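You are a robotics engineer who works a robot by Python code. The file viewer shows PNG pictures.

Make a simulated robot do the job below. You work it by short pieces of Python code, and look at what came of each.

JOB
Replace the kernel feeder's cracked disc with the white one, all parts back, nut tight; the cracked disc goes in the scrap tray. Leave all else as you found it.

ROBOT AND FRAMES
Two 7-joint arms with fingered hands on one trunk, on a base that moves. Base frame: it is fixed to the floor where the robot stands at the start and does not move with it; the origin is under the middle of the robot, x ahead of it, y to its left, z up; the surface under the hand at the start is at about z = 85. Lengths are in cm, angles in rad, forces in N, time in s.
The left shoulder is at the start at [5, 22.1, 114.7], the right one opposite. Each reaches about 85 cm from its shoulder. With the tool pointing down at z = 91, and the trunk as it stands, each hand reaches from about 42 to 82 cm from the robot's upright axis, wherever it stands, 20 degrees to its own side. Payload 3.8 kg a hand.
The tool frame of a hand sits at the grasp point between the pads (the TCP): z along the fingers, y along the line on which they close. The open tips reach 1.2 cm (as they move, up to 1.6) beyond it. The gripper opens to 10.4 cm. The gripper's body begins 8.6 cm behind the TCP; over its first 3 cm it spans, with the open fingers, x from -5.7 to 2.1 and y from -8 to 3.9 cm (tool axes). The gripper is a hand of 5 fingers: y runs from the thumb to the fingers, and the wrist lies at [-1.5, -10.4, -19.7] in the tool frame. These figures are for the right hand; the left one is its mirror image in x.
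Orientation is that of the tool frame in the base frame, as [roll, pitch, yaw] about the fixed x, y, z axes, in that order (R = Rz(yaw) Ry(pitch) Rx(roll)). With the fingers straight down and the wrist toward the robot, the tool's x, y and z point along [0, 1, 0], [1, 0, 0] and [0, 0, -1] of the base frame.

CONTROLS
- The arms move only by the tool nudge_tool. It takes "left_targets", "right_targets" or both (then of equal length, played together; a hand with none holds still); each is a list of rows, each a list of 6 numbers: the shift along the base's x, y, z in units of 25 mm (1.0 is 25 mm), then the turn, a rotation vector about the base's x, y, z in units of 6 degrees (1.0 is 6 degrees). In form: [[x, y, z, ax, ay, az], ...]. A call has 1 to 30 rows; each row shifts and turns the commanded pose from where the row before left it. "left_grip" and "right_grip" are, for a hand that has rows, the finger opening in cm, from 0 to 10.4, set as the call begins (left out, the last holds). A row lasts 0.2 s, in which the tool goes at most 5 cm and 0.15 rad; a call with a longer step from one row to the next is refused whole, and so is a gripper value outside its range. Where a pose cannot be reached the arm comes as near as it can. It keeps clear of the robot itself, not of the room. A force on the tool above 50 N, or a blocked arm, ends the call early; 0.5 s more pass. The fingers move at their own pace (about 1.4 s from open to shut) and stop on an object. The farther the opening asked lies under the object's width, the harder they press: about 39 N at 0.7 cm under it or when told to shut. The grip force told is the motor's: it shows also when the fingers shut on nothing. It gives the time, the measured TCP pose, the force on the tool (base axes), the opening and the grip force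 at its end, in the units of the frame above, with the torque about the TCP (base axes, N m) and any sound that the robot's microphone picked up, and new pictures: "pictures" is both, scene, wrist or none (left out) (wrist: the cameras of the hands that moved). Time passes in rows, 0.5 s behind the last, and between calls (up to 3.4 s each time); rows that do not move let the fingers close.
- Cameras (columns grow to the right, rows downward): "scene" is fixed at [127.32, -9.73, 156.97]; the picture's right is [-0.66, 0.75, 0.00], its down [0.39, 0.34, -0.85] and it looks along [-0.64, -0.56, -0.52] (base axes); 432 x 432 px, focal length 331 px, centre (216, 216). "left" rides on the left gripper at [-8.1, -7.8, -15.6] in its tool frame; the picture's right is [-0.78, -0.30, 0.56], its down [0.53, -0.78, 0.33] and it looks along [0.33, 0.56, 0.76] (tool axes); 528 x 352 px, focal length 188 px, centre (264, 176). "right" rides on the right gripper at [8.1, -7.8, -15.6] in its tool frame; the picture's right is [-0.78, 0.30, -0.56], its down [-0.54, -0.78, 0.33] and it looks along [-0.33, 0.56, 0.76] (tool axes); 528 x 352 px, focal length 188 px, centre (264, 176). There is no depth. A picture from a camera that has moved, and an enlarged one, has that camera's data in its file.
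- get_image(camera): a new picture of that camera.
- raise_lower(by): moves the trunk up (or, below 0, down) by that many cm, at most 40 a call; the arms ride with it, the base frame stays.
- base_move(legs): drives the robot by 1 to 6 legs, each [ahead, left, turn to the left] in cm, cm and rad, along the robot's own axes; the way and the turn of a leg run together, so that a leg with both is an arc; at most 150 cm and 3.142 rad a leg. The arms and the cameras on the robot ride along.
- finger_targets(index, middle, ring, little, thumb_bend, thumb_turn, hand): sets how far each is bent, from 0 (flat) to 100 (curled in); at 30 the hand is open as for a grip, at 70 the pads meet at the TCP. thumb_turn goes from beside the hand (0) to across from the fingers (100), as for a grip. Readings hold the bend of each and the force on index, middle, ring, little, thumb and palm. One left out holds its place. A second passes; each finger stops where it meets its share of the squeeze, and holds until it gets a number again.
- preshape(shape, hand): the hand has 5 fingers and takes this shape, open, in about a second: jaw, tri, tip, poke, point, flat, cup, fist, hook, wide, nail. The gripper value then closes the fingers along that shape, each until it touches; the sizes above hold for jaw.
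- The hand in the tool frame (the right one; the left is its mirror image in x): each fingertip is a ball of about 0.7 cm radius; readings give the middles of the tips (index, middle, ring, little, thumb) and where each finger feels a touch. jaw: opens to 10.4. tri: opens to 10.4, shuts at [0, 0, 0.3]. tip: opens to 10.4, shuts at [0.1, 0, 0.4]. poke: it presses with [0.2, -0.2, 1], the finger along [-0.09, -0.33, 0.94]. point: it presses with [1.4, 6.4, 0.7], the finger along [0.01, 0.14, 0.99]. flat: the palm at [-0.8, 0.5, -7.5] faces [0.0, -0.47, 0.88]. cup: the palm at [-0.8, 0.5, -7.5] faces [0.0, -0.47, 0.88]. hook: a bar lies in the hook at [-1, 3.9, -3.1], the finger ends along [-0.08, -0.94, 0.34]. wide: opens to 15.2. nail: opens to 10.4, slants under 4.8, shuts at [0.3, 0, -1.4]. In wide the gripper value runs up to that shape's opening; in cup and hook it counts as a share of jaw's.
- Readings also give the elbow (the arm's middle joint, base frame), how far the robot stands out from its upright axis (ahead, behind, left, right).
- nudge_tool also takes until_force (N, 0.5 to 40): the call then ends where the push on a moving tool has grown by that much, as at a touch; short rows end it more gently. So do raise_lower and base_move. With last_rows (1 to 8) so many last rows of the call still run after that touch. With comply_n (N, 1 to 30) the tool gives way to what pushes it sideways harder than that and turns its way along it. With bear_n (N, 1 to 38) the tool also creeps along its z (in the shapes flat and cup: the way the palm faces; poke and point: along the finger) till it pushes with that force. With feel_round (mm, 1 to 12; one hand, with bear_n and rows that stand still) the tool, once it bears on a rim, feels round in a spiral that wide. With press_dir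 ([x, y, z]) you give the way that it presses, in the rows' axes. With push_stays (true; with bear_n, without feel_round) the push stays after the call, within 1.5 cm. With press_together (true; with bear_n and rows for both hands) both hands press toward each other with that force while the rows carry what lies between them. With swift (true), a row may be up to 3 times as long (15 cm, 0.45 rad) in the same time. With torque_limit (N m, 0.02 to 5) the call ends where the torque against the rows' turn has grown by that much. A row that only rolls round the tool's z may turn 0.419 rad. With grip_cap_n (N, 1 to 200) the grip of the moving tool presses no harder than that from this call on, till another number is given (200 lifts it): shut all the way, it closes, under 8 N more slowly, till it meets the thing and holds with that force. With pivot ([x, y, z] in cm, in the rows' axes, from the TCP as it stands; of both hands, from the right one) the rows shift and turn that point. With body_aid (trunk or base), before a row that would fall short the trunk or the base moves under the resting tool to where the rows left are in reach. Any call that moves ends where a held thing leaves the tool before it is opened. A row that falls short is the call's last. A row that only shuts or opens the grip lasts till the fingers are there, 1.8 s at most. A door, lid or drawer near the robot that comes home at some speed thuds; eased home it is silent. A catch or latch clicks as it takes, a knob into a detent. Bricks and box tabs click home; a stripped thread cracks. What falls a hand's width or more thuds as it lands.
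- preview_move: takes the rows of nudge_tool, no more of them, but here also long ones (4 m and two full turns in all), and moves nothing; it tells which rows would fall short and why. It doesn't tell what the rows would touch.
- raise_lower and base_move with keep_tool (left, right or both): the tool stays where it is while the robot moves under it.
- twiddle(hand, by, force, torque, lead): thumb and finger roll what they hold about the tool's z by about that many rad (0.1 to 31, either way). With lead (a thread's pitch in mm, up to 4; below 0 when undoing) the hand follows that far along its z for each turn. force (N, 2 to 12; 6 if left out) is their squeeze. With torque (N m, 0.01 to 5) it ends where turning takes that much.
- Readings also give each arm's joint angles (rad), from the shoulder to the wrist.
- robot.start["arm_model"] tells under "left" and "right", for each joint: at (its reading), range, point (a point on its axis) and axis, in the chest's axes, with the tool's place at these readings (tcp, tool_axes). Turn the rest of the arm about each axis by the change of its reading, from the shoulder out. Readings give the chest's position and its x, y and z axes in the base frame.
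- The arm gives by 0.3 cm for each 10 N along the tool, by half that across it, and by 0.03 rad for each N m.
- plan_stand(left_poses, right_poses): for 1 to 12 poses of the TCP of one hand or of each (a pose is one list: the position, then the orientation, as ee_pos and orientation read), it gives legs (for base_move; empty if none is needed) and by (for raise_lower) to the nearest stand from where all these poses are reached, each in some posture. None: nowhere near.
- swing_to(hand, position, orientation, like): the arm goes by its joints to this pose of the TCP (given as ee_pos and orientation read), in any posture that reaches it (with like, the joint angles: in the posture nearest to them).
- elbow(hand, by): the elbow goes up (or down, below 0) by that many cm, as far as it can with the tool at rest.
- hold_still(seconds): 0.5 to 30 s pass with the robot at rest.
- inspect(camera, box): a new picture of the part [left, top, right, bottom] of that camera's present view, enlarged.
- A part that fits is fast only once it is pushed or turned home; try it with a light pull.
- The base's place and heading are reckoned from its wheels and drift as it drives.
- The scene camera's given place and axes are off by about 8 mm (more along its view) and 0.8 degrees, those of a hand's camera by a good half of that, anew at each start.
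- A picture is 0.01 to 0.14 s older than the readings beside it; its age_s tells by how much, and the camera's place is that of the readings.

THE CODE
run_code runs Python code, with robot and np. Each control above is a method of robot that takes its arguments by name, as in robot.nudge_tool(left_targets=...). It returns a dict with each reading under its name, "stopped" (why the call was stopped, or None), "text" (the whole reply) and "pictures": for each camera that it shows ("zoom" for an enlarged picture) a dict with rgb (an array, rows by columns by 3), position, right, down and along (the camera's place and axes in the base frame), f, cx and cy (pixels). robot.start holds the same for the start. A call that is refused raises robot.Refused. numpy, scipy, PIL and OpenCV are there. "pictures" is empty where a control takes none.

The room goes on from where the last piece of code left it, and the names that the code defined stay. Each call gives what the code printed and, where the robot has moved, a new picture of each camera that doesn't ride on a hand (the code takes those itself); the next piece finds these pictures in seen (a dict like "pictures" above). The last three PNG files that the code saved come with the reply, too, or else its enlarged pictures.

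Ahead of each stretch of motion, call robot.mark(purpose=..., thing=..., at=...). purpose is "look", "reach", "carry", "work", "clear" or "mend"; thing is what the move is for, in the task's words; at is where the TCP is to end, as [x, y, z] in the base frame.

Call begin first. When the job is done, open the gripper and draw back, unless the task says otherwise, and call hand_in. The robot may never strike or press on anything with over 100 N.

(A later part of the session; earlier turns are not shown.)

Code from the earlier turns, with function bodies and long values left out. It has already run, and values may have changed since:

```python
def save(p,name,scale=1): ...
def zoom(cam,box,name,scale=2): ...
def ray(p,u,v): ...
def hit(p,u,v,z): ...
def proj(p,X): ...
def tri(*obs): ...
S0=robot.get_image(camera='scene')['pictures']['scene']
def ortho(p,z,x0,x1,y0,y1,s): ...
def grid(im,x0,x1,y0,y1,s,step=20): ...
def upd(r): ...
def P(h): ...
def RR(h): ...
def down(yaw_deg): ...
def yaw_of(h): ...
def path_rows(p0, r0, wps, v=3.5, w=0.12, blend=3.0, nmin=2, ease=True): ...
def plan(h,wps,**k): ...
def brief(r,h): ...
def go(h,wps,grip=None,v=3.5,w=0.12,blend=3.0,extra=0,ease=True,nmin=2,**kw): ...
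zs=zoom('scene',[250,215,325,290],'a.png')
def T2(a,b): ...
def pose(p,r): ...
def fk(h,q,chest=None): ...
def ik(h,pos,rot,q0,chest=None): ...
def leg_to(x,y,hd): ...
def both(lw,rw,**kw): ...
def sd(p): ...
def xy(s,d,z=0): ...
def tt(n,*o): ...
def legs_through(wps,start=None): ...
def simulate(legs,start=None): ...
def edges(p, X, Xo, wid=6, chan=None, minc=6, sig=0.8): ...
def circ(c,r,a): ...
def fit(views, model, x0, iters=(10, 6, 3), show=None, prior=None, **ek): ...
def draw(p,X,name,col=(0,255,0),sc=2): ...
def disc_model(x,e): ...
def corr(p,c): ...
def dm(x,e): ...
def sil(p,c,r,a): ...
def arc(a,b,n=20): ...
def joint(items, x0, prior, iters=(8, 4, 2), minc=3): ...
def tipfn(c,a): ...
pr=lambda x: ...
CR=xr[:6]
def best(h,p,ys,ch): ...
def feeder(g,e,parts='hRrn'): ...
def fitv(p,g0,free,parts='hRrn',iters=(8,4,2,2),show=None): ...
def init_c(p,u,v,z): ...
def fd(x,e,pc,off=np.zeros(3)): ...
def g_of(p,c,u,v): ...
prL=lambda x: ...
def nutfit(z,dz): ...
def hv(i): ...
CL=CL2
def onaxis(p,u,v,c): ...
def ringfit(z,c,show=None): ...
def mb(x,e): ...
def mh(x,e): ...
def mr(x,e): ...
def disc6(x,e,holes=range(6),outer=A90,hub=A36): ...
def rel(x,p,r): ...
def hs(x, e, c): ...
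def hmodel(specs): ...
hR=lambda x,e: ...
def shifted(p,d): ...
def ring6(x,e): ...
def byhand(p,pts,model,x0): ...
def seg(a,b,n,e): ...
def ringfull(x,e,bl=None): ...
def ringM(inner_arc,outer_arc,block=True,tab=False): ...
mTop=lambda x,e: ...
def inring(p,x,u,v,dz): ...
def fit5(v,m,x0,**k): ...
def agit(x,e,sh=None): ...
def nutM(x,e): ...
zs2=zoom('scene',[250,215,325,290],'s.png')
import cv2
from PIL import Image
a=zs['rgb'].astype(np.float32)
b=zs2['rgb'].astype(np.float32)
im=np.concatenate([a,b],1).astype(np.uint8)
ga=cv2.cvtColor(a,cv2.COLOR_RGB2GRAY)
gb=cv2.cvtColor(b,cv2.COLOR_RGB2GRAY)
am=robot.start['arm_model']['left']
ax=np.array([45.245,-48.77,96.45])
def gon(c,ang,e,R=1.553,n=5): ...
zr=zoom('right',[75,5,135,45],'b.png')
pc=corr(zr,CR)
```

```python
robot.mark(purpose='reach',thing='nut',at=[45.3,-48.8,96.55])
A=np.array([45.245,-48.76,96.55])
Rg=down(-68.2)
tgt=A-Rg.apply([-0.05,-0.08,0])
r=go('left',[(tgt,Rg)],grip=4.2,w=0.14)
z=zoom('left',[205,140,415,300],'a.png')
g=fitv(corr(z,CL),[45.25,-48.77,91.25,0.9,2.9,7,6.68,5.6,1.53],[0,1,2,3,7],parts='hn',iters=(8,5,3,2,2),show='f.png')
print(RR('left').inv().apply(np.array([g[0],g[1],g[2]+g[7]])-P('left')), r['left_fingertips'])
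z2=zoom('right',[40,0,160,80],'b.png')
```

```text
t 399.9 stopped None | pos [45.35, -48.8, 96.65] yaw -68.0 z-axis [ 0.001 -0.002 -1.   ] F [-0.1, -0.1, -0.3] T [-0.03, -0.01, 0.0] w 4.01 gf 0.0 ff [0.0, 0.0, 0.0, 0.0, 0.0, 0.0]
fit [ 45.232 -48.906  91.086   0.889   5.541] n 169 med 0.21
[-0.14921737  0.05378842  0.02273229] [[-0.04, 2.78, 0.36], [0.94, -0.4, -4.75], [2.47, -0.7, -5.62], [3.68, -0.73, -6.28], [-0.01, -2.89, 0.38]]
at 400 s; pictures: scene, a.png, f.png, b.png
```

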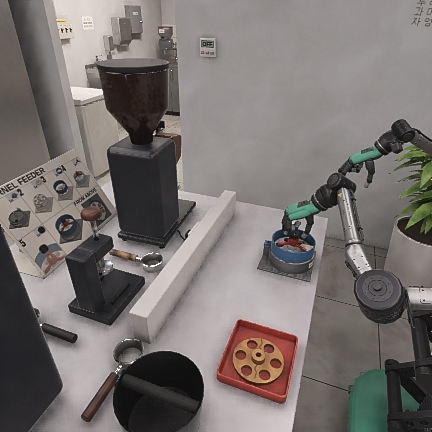

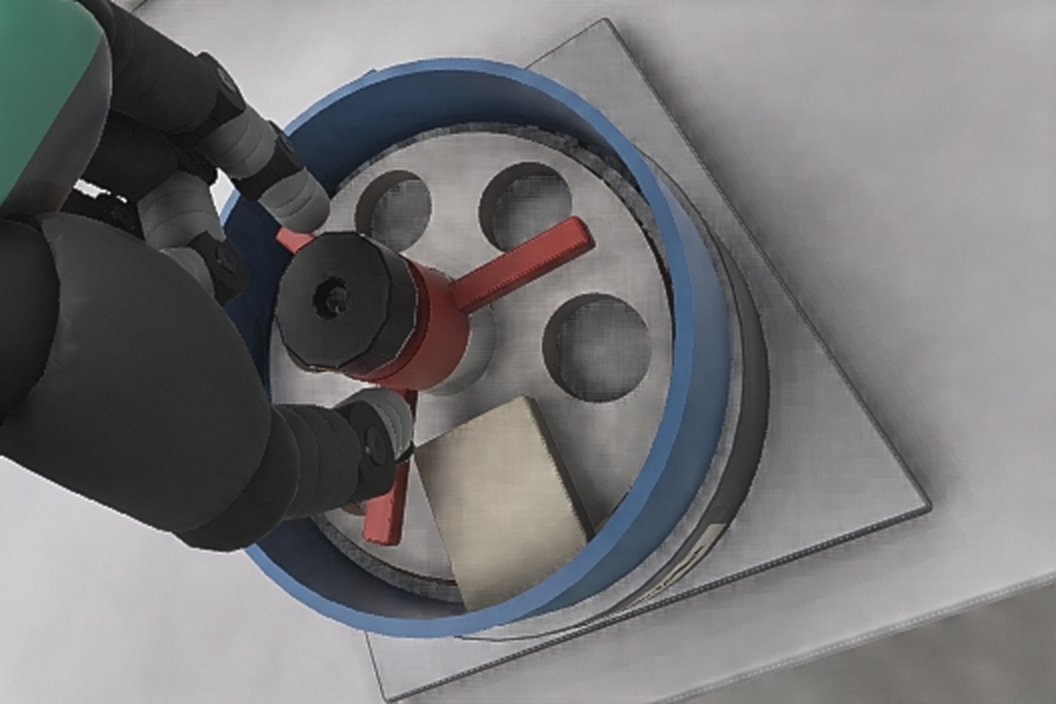

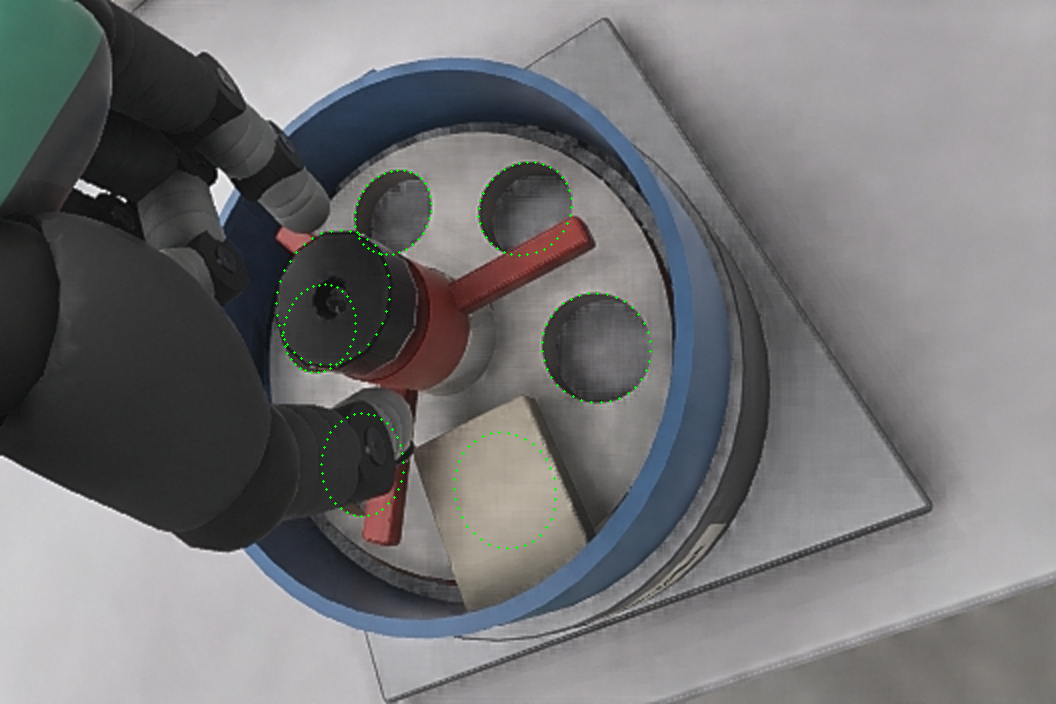

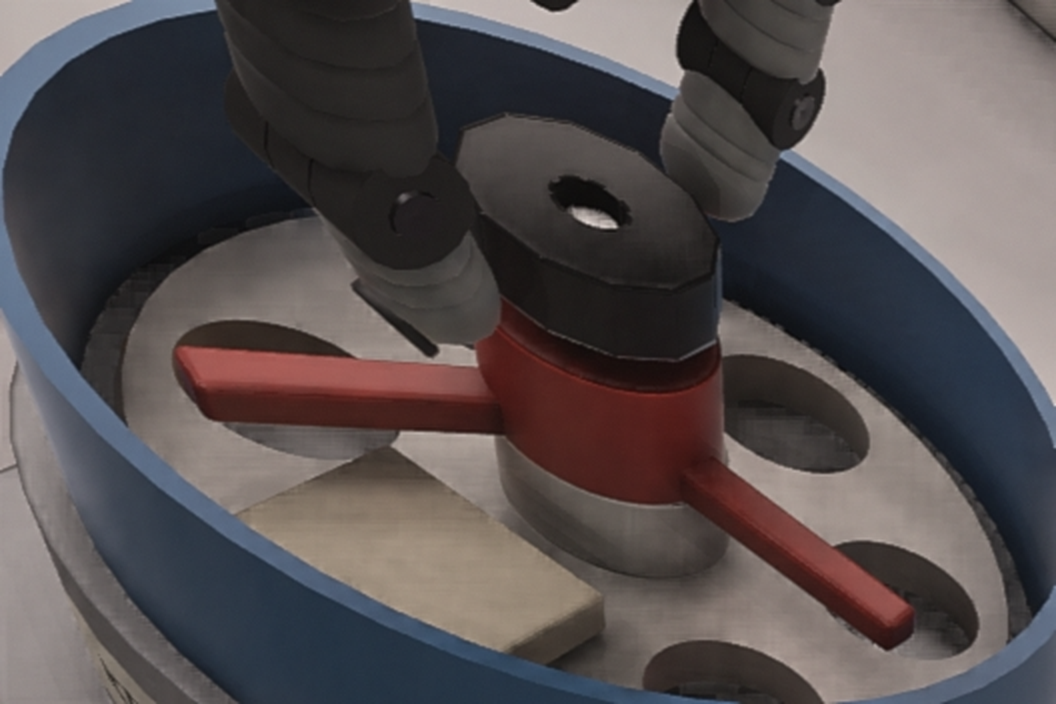

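```python
robot.mark(purpose='work',thing='nut',at=[45.27,-48.9,96.45])
d=np.array([-0.08,-0.11,-0.2])/2.5
r=upd(robot.nudge_tool(left_targets=[[*d,0,0,0]]+[[0]*6]*3,left_grip=0,grip_cap_n=22)); brief(r,'left')
print(r['left_fingertips'], r.get('left_touch'), r.get('left_mean force'))
F=np.array(r['left_contact_force'])
if np.linalg.norm(F[:2])<6 and r['left_grip_width']>2:
    r=upd(robot.nudge_tool(left_targets=[[0,0,0,0,0,-0.45]]*9,torque_limit=0.3)); brief(r,'left')
    print([l for l in r['text'].split('\n') if not l.startswith('right')])
z=zoom('left',[205,140,415,300],'a.png')
zr2=zoom('right',[75,5,135,45],'b.png')
```

```text
t 401.8 stopped None | pos [45.24, -48.99, 96.34] yaw -68.1 z-axis [ 0.003  0.001 -1.   ] F [-0.4, -1.9, -0.5] T [0.02, 0.01, 0.03] w 2.05 gf 22.3 ff [22.2, 0.0, 0.0, 0.0, 20.2, 0.0]
[[0.04, 1.83, 0.45], [0.86, -0.28, -5.57], [2.58, -0.56, -6.45], [3.6, -0.68, -6.94], [-0.15, -2.04, 0.27]] [[0.02, 1.51, 0.35], None, None, None, [0.0, -1.66, 0.26]] [-0.01, -1.27, 0.09]
t 404.3 stopped stopped in row 7 (left hand): the torque grew by the amount asked; the commanded pose is now the measured one | pos [45.32, -48.74, 96.42] yaw -83.5 z-axis [ 0.003 -0.004 -1.   ] F [2.3, -1.3, -0.5] T [-0.04, -0.03, 0.31] w 2.04 gf 21.8 ff [25.5, 0.0, 0.0, 0.1, 23.3, 0.0]
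['clock: 404.3', 'left_ee_pos: [45.32, -48.74, 96.42]', 'left_orientation: [3.137, -0.002, 0.114]', 'left_contact_force: [2.3, -1.3, -0.5]', 'left_wrist_torque: [-0.04, -0.03, 0.31]', 'left_grip_width: 2.04', 'left_grasp_force: 21.8', 'left_shape: tip', 'left_bend: [60.0, 100.0, 100.0, 100.0, 60.0, 99.0]', 'left_finger forces: [25.5, 0.0, 0.0, 0.1, 23.3, 0.0]', 'left_fingertips: [[0.04, 1.83, 0.45], [0.82, -0.18, -5.93], [2.53, -0.39, -6.43], [3.73, -0.63, -7.04], [-0.39, -1.98, 0.32]]', 'left_touch: [[-0.13, 1.49, 0.34], -, -, -, [-0.36, -1.63, 0.33]]', 'left_joint angles: [1.309, 0.173, -1.082, 1.587, 0.618, -1.566, 0.883]', 'left_elbow: [67.8, -16.41, 104.48]', "left joints allow a turn about the tool's z of: [1.92, -1.571]", 'trunk travel left (down, up): [-22.7, 22.9]', 'robot x, y, heading: [33.62, 5.48, -1.219]', 'stands out: [59.7, 36.9, 31.6, 58.0]', 'chest position: [33.77, 4.5, 115.36]', 'chest axes: [[0.3442, -0.9286, -0.1388], [0.9377, 0.3476, 0.0001], [0.0482, -0.1301, 0.9903]]', 'stopped in row 7 (left hand): the torque grew by the amount asked; the commanded pose is now the measured one']
at 404 s; pictures: scene, a.png, b.png
```

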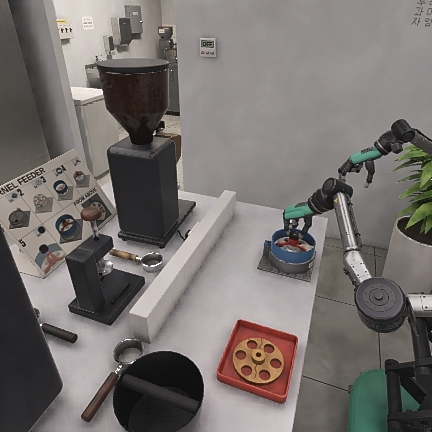

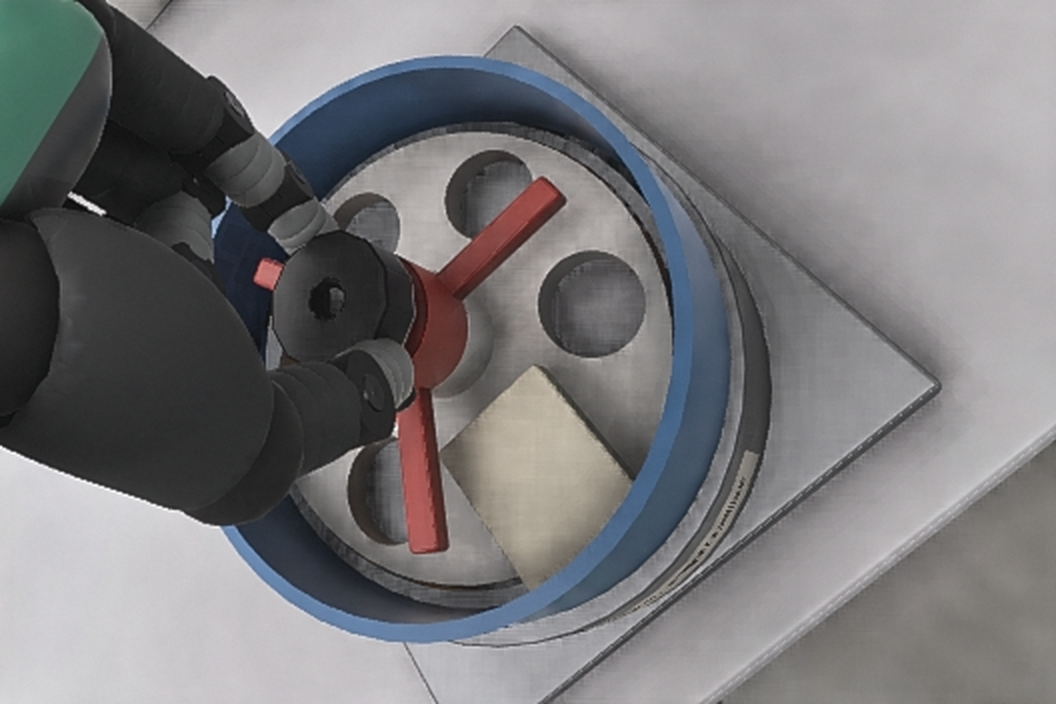

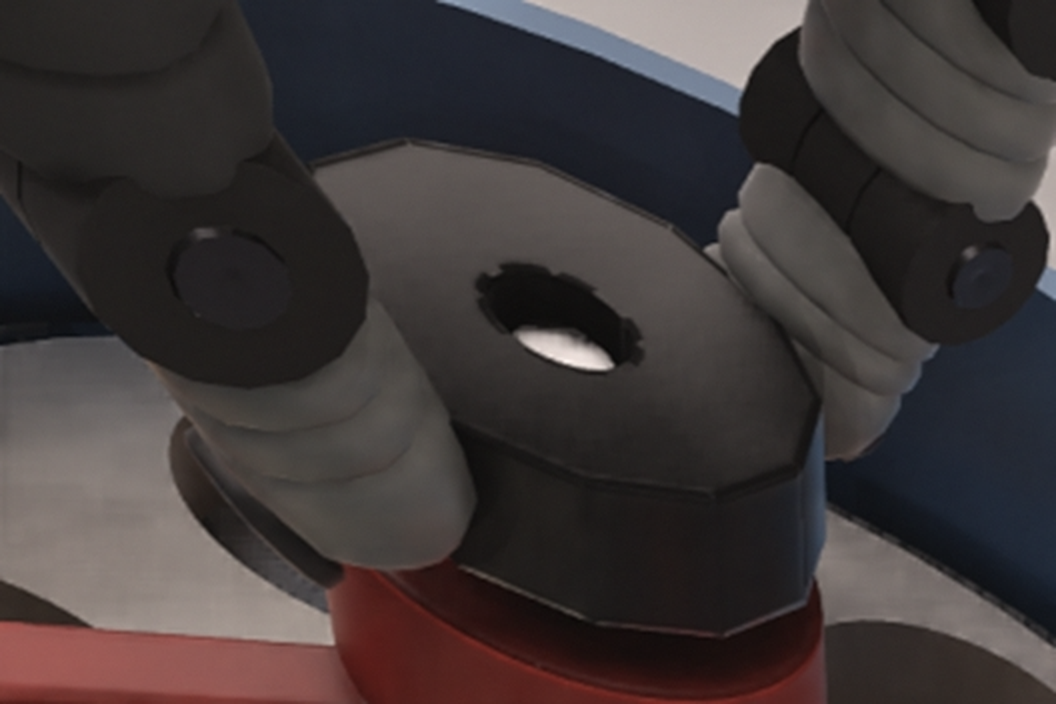

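```python
pc=corr(zr2,CR)
# vertices clicked in the 2x pictures, before and after
for nm,p,pts,c in (('before',corr(zr,CR),[(400,141),(527,158),(660,216),(812,462),(735,497),(605,483)],(565,318)),('after',pc,[(408,140),(540,162),(672,225),(801,468),(716,497),(586,479)],(560,318))):
    cc=hit(p,c[0]/2,c[1]/2,96.673)
    print(nm,cc.round(2),[round(float(np.degrees(np.arctan2(*(hit(p,u/2,v/2,96.673)-cc)[[1,0]]))),1) for u,v in pts])
z2=zoom('right',[40,0,160,80],'b.png')
g2=fitv(corr(z2,CR),[45.25,-48.77,91.1,0.9,2.9,7,6.68,5.6,1.53],[0,1,2,3,7],parts='hn',iters=(8,5,3,2,2))
zc=zoom('scene',[0,145,130,285],'c.png')
```

```text
before [ 45.26 -48.73  96.67] [6.5, -23.5, -53.3, -143.6, -172.8, 156.7]
after [ 45.24 -48.71  96.67] [2.9, -27.5, -57.2, -147.0, -176.3, 153.7]
fit [ 45.21  -48.759  91.076   0.899   5.579] n 148 med 0.27
at 404 s; pictures: b.png, c.png
```

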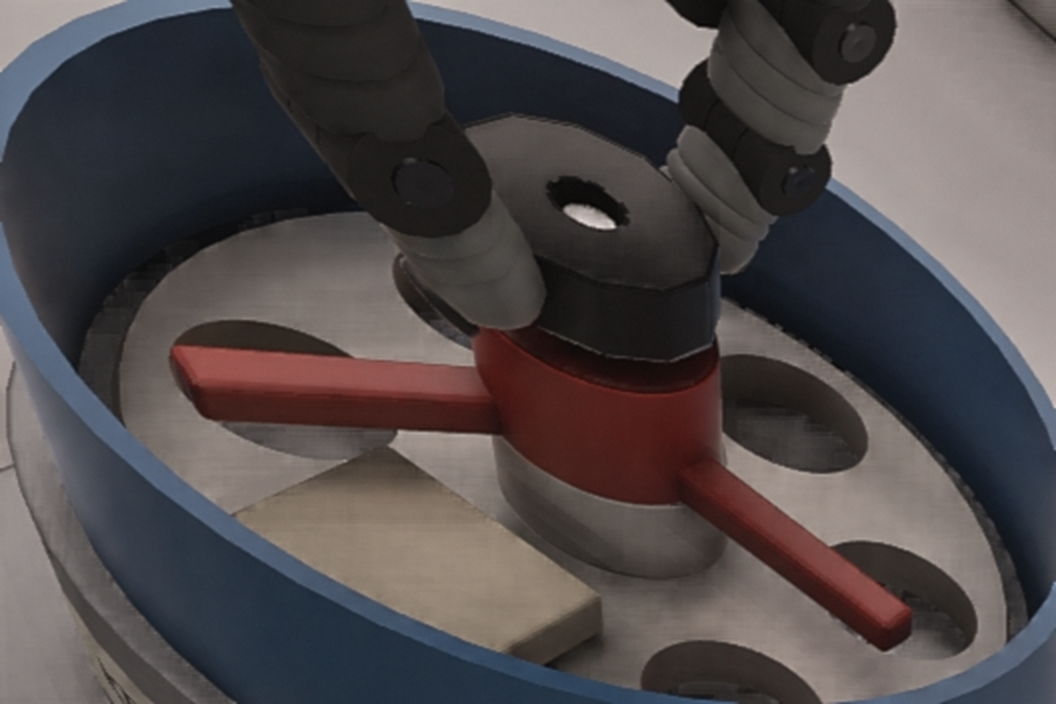

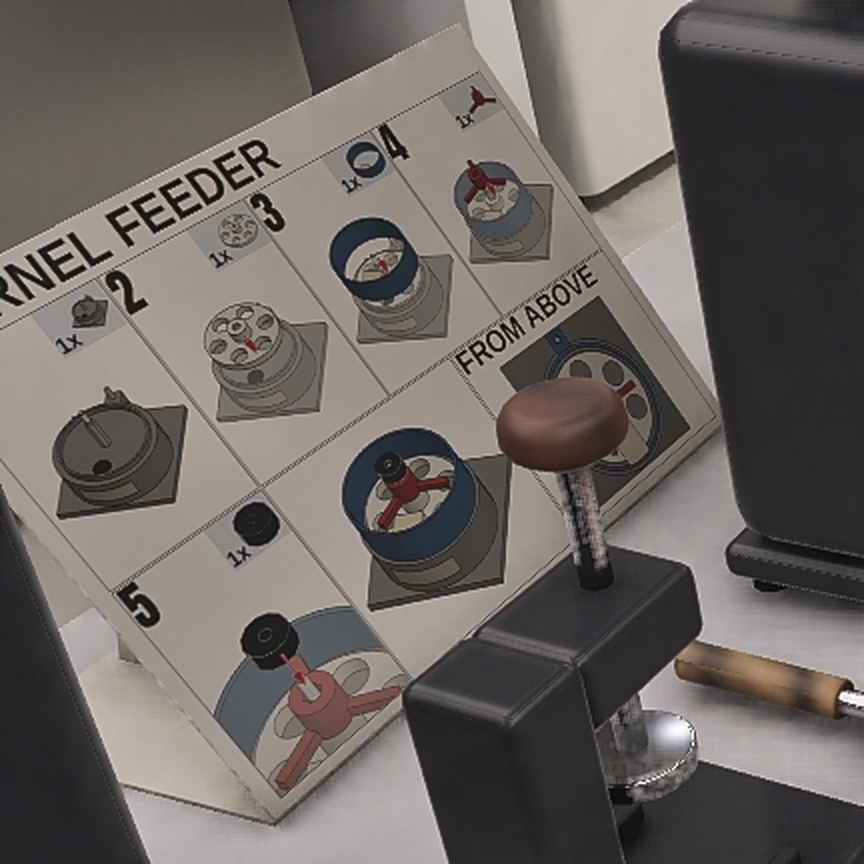

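```python
r=upd(robot.nudge_tool(left_targets=[[0,0,0,0,0,-0.28]]*8,left_grip=0,grip_cap_n=34,torque_limit=0.17)); brief(r,'left')
print([l for l in r['text'].split('\n') if not l.startswith('right')])
zr3=zoom('right',[75,5,135,45],'b.png')
z2=zoom('right',[40,0,160,80],'c.png')
g2=fitv(corr(z2,CR),[45.25,-48.77,91.1,0.9,2.9,7,6.68,5.6,1.53],[0,1,2,3,7],parts='hn',iters=(8,5,3,2,2))
z=zoom('left',[205,140,415,300],'a.png')
```

```text
t 407.0 stopped None | pos [45.35, -48.76, 96.35] yaw -96.7 z-axis [ 0.005 -0.011 -1.   ] F [-2.0, 4.2, -0.5] T [-0.03, -0.06, 0.49] w 2.1 gf 33.8 ff [31.9, 0.0, 0.0, 0.0, 35.1, 0.1]
['clock: 407.0', 'left_ee_pos: [45.35, -48.76, 96.35]', 'left_orientation: [3.131, -0.006, -0.117]', 'left_contact_force: [-2.0, 4.2, -0.5]', 'left_wrist_torque: [-0.03, -0.06, 0.49]', 'left_grip_width: 2.1', 'left_grasp_force: 33.8', 'left_shape: tip', 'left_bend: [60.0, 100.0, 100.0, 100.0, 60.0, 100.0]', 'left_finger forces: [31.9, 0.0, 0.0, 0.0, 35.1, 0.1]', 'left_fingertips: [[0.03, 1.96, 0.41], [0.82, -0.18, -5.93], [2.53, -0.39, -6.43], [3.73, -0.63, -7.04], [-0.38, -1.9, 0.18]]', 'left_touch: [[-0.14, 1.56, 0.43], -, -, -, [-0.24, -1.56, 0.31]]', 'left_joint angles: [1.293, 0.22, -1.056, 1.599, 0.726, -1.452, 0.651]', 'left_elbow: [69.1, -15.7, 104.47]', "left joints allow a turn about the tool's z of: [1.745, -1.745]", 'trunk travel left (down, up): [-22.7, 22.9]', 'robot x, y, heading: [33.62, 5.48, -1.219]', 'stands out: [60.1, 36.9, 33.1, 58.0]', 'chest position: [33.7, 4.62, 115.55]', 'chest axes: [[0.3443, -0.9286, -0.1381], [0.9376, 0.3476, 0.0001], [0.0479, -0.1295, 0.9904]]']
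fit [ 45.213 -48.767  91.067   0.899   5.579] n 146 med 0.31
at 407 s; pictures: scene, b.png, c.png, a.png
```

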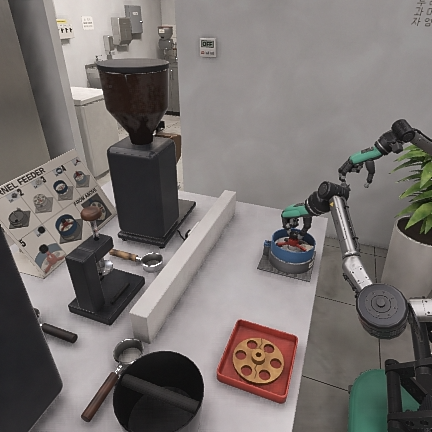

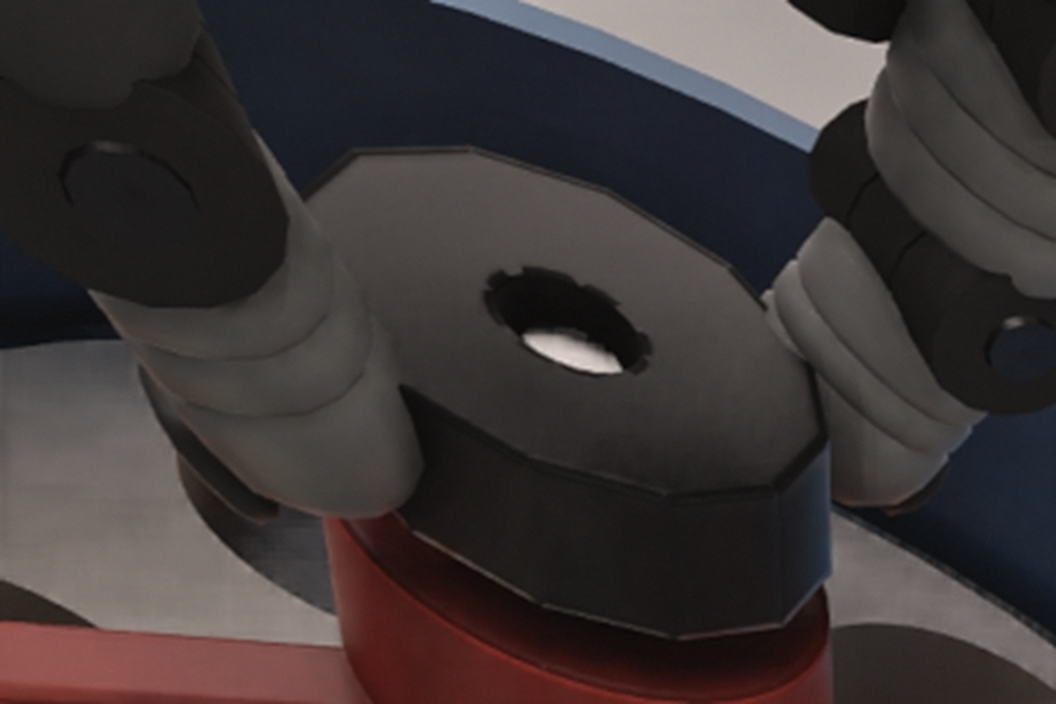

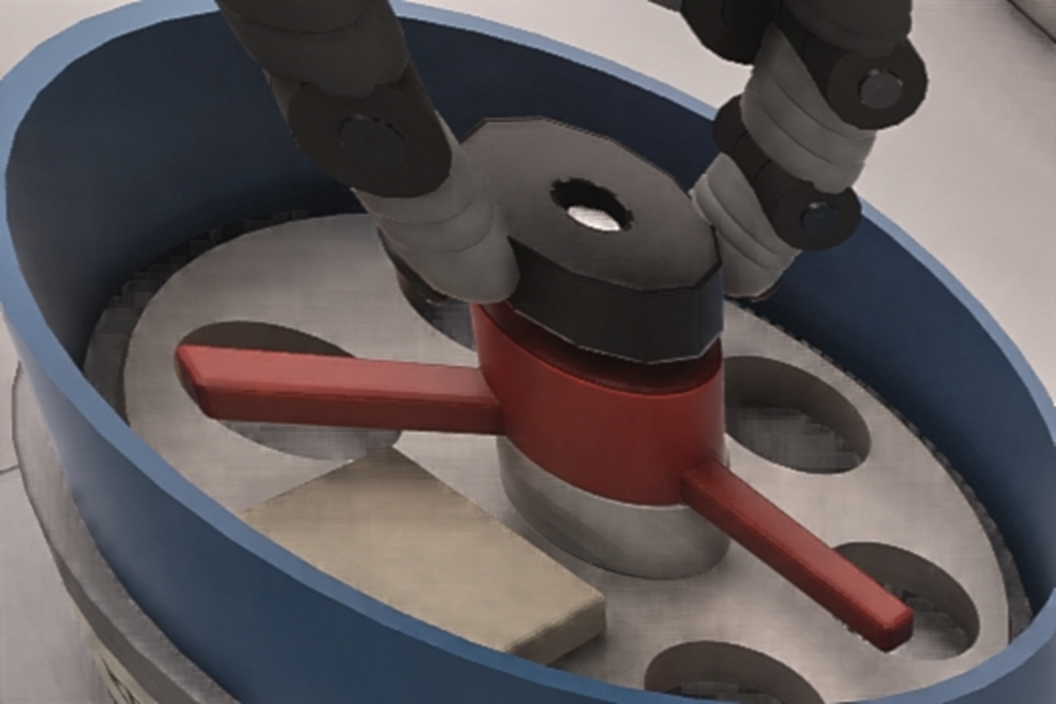

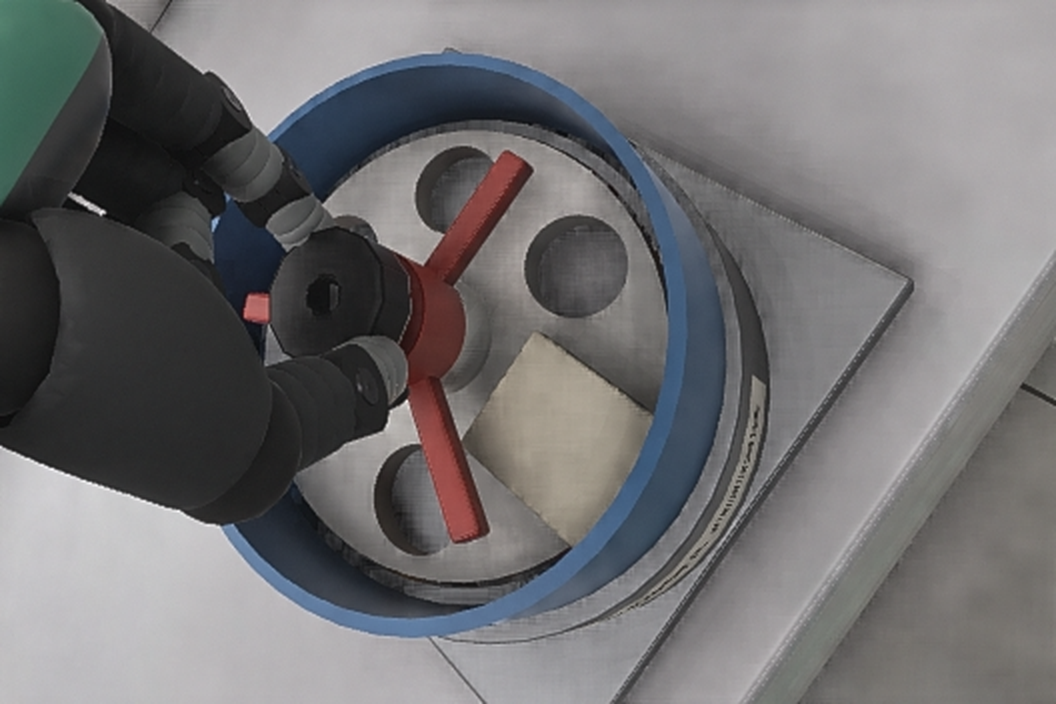

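```python
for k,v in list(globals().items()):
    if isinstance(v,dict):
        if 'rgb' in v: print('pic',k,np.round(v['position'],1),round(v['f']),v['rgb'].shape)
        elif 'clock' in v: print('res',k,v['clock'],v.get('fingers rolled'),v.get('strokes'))
zs3=zoom('scene',[250,215,325,290],'s.png')
a=zs['rgb'][70:170,200:305]; b=zs3['rgb'][70:170,203:308]
im=np.concatenate([a,b],1).astype(np.float32); im=np.clip((im/255)**0.6*255,0,255).astype(np.uint8)
Image.fromarray(im).resize((im.shape[1]*6,im.shape[0]*6),Image.BICUBIC).save('c.png')
```

```text
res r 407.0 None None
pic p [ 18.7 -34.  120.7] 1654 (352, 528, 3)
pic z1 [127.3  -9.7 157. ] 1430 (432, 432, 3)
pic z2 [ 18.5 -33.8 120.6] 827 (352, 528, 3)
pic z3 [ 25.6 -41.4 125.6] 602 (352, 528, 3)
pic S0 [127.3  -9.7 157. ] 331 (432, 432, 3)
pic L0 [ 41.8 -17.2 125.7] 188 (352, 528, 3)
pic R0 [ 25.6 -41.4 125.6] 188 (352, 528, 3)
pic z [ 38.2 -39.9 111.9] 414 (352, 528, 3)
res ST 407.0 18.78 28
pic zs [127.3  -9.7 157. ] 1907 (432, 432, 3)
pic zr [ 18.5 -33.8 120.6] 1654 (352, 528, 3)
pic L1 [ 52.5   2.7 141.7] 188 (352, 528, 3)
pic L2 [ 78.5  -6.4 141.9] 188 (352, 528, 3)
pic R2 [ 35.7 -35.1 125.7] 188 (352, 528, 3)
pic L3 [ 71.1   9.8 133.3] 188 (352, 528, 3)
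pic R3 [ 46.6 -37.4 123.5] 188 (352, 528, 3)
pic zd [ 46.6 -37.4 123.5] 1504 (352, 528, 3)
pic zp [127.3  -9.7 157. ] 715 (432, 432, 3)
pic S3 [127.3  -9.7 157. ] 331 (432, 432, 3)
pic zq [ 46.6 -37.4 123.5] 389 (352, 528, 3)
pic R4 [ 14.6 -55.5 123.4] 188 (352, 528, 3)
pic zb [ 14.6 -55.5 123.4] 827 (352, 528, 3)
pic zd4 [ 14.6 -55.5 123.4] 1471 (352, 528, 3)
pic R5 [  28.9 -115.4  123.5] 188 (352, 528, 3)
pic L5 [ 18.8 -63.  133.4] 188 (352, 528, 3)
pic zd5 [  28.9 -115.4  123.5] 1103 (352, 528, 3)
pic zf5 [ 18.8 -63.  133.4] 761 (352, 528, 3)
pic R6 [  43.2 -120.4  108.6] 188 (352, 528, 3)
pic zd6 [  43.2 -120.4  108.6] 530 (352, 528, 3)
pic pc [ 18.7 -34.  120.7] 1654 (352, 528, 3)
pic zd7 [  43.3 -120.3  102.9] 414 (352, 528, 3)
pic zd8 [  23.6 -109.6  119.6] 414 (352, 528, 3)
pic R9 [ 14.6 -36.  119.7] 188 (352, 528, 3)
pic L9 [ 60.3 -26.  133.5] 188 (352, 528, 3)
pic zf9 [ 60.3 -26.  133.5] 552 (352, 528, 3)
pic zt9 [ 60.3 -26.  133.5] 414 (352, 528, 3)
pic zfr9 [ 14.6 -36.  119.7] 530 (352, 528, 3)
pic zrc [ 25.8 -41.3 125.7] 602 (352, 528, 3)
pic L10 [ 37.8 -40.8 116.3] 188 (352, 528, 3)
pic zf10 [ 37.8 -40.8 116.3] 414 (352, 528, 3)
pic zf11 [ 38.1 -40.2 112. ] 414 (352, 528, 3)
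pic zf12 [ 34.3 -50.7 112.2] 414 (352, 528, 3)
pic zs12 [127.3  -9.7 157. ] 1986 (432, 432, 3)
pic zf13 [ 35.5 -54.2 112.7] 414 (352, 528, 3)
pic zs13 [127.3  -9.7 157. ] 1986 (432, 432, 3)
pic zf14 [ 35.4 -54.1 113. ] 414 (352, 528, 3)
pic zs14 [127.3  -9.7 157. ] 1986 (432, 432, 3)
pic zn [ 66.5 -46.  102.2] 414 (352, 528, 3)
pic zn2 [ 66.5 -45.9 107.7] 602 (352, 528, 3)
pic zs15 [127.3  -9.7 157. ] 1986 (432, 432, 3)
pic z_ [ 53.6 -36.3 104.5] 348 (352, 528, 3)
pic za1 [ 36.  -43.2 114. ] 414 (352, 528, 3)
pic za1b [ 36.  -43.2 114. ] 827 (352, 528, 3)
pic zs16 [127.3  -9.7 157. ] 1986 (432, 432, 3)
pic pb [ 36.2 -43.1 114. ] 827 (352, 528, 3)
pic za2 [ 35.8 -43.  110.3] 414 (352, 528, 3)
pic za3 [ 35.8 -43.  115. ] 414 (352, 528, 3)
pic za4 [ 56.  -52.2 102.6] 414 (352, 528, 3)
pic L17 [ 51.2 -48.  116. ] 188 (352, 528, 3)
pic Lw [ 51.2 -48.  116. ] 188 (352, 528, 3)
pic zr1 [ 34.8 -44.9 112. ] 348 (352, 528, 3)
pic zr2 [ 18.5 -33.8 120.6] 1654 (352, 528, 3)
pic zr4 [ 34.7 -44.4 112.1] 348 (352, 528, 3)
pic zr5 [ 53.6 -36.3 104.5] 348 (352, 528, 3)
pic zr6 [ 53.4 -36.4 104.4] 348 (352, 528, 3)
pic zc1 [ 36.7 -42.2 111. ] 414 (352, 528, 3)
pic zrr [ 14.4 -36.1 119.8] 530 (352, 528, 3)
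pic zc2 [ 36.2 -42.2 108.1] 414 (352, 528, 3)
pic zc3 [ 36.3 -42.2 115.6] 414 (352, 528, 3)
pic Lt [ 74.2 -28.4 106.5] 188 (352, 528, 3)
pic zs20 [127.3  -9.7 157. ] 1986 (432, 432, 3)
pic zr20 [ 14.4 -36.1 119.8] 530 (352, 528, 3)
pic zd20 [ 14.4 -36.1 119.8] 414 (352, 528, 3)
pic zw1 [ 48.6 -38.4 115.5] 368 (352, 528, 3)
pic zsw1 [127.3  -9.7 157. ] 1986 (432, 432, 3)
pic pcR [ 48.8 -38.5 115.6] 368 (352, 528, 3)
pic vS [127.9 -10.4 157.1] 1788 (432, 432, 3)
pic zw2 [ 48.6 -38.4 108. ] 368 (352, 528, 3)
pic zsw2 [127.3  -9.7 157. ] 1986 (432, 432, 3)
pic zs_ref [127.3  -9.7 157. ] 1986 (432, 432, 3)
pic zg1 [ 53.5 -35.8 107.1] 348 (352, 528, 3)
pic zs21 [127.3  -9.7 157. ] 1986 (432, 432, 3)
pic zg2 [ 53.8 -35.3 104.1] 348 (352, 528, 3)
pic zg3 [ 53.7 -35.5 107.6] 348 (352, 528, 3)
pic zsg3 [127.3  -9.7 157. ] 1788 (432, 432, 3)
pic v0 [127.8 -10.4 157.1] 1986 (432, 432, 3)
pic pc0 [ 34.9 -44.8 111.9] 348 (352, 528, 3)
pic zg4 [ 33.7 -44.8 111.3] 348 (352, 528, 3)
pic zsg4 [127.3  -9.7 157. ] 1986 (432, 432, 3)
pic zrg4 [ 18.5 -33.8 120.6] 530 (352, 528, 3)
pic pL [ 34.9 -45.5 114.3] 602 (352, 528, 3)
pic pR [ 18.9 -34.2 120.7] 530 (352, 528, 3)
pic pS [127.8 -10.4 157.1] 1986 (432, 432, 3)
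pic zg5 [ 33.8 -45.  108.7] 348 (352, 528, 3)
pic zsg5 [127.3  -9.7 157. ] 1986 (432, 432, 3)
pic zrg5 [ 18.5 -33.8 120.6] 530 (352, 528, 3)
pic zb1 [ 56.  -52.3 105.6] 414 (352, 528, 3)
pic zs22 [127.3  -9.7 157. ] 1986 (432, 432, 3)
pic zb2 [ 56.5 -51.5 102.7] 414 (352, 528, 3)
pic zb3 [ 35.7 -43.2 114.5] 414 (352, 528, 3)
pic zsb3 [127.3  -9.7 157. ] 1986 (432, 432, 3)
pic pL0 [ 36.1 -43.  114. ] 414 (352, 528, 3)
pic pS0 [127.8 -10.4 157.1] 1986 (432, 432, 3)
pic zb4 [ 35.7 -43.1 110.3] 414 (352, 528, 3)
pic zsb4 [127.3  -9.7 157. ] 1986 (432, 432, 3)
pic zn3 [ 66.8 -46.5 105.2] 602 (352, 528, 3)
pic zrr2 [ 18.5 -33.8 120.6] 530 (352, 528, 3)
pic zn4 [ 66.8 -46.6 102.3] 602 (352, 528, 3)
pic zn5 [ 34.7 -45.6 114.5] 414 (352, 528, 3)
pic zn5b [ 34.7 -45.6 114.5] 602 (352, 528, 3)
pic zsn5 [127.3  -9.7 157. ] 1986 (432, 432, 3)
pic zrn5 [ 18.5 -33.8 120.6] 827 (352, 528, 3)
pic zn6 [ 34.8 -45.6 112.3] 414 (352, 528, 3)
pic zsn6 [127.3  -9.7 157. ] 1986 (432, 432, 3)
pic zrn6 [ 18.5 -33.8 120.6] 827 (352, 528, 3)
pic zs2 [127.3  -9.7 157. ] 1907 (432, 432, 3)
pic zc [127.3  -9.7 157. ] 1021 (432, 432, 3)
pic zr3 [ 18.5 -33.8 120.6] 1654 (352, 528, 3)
at 407 s; pictures: s.png, c.png
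```

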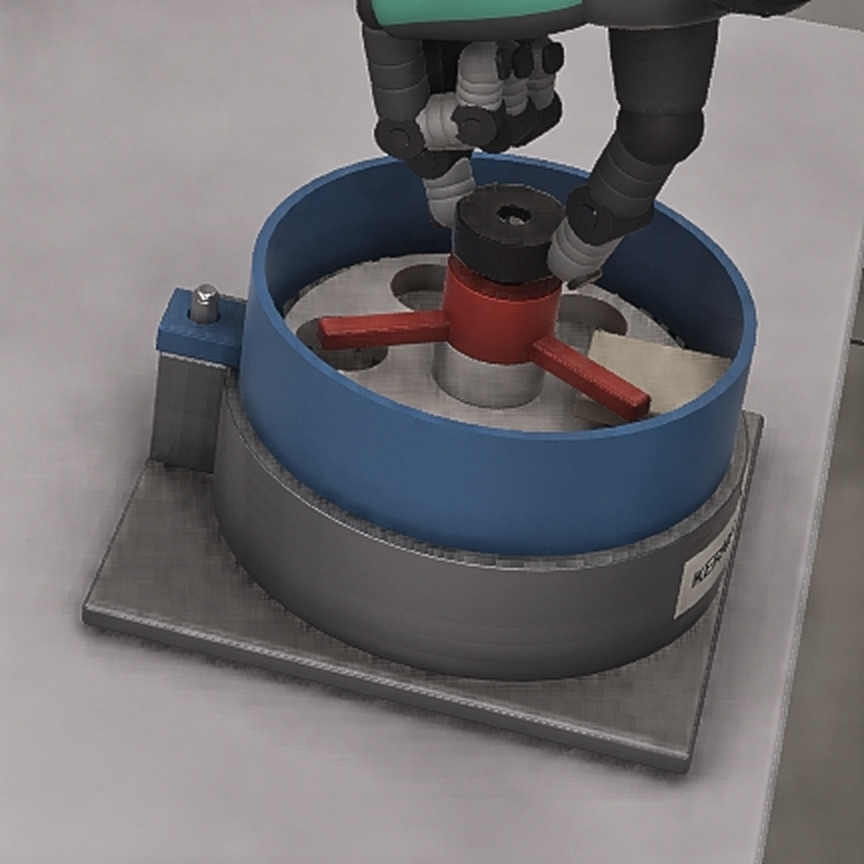

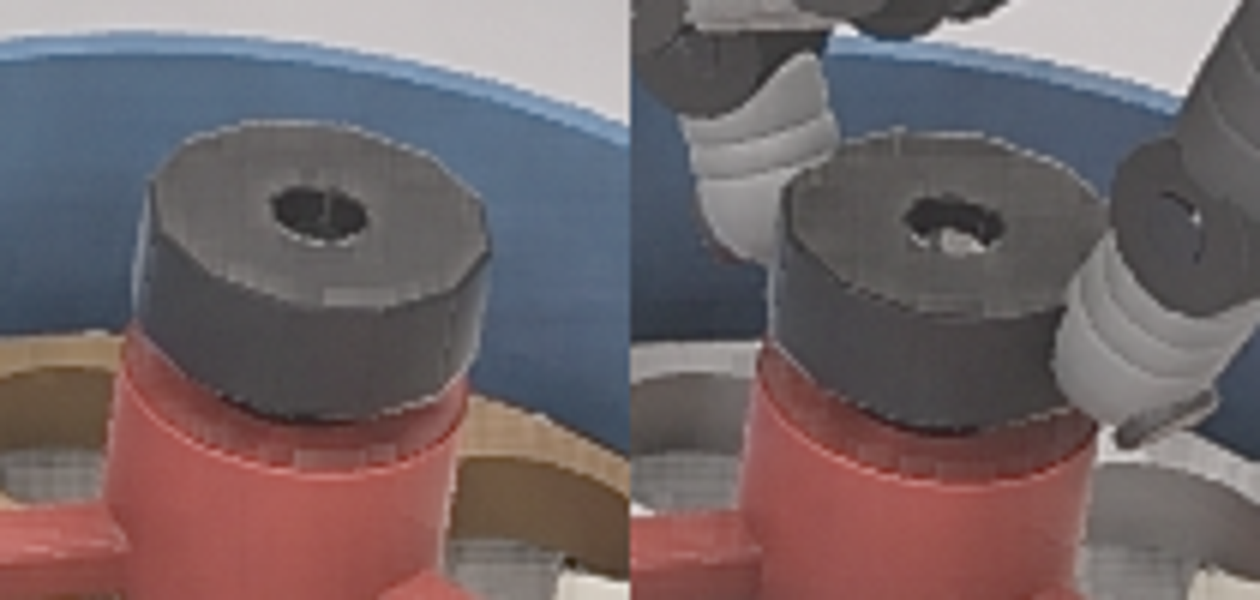

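```python
p0=P('left')
wps=[(p0+[0,0,7.5],None),(np.array([58.,-33.,109.]),down(-85))]
rows=[[0]*6]*3+plan('left',wps,v=3.5,w=0.12,blend=3.0,ease=True,nmin=2)
t=robot.preview_move(left_targets=rows); print(len(rows),t['text'][:120])
if t['text'].startswith('every row'):
    robot.mark(purpose='clear',thing='nut',at=[58,-33,109])
    r=upd(robot.nudge_tool(left_targets=rows,left_grip=7.0)); brief(r,'left')
    print([l for l in r['text'].split('\n') if 'sound' in l.lower() or 'heard' in l.lower()])
zs4=zoom('scene',[250,215,325,290],'s.png')
z2=zoom('right',[0,0,170,125],'b.png')
zt=zoom('scene',[205,305,310,410],'t.png')
```

```text
13 every row is in reach
left fingertips at the last pose, as now bent (base frame): [[58.1, -35.0, 108.6], [58.8, -32.8, 1
t 411.3 stopped None | pos [58.12, -33.18, 108.98] yaw -85.8 z-axis [-0.008 -0.002 -1.   ] F [0.2, 0.1, 0.0] T [0.02, 0.02, -0.01] w 7.23 gf 0.0 ff [0.0, 0.0, 0.0, 0.1, 0.0, 0.1]
[]
at 411 s; pictures: scene, s.png, b.png, t.png
```

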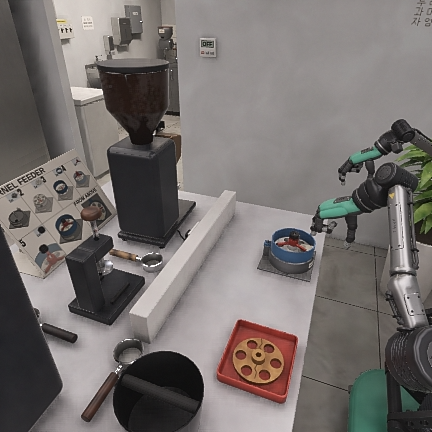

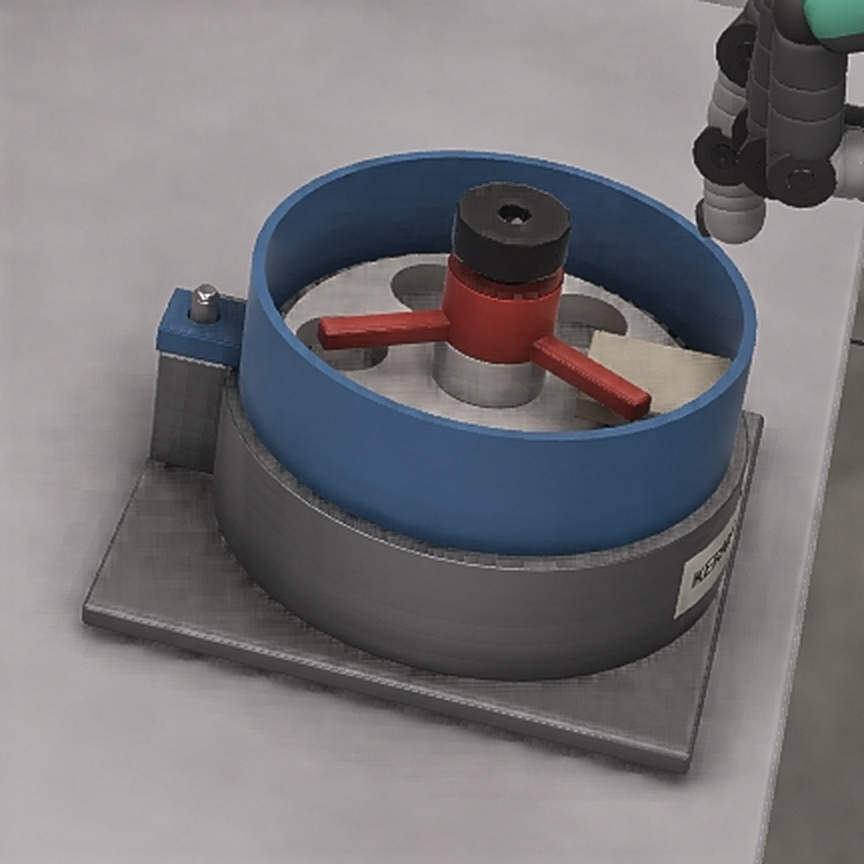

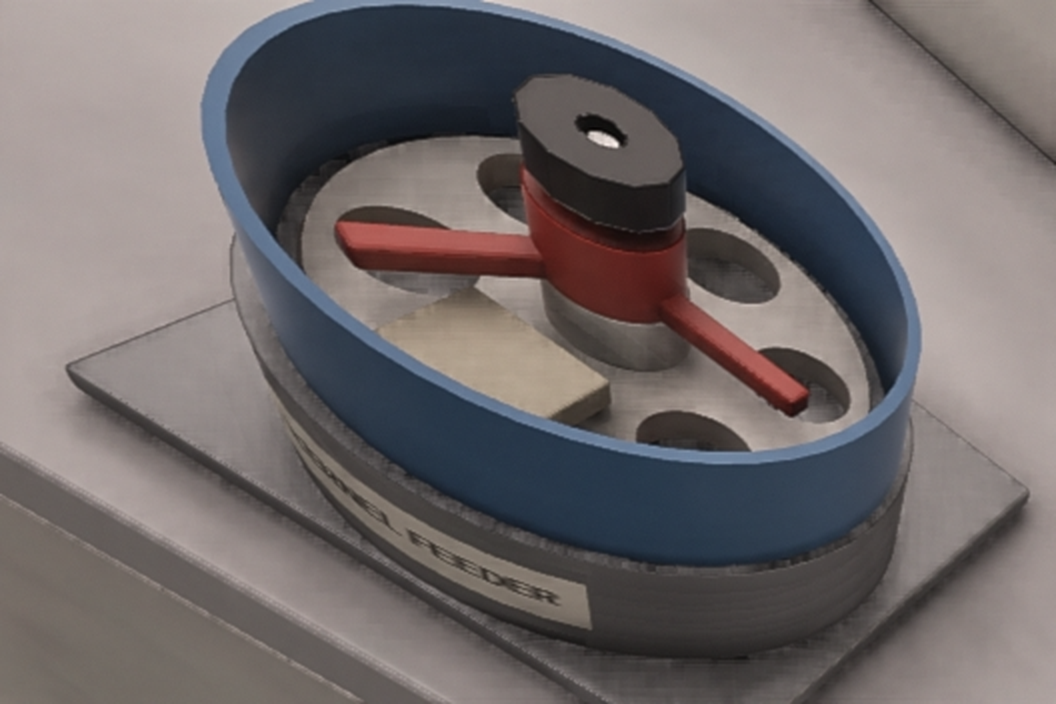

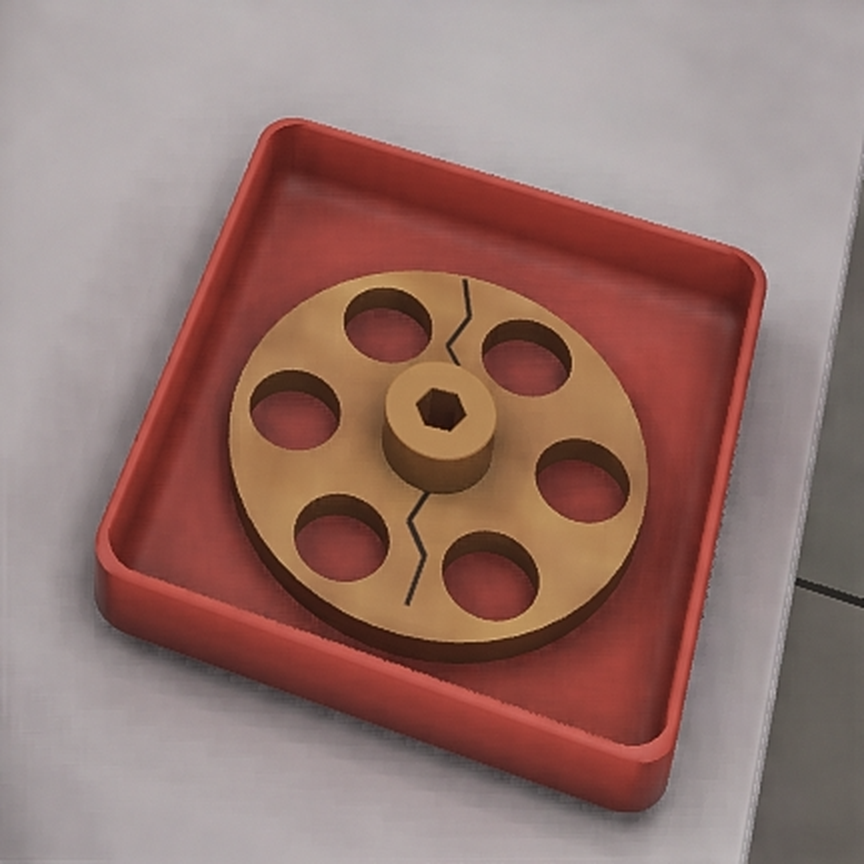

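```python
S9=robot.get_image(camera='scene')['pictures']['scene']
im=np.concatenate([S0['rgb'],S9['rgb']],1)
Image.fromarray(im).resize((im.shape[1]*2-128,int(im.shape[0]*(im.shape[1]*2-128)/im.shape[1])),Image.LANCZOS).save('c.png')
zr5_=zoom('right',[75,5,135,45],'b.png')
z2=robot.inspect(camera='right',box=[40,0,160,80])['pictures']['zoom']
g2=fitv(corr(z2,CR),[45.25,-48.77,91.1,0.9,2.9,7,6.68,5.6,1.53],[0,1,2,3,7],parts='hn',iters=(8,5,3,2,2))
```

```text
fit [ 45.218 -48.79   91.067   0.9     5.617] n 152 med 0.33
at 411 s; pictures: c.png, b.png
```

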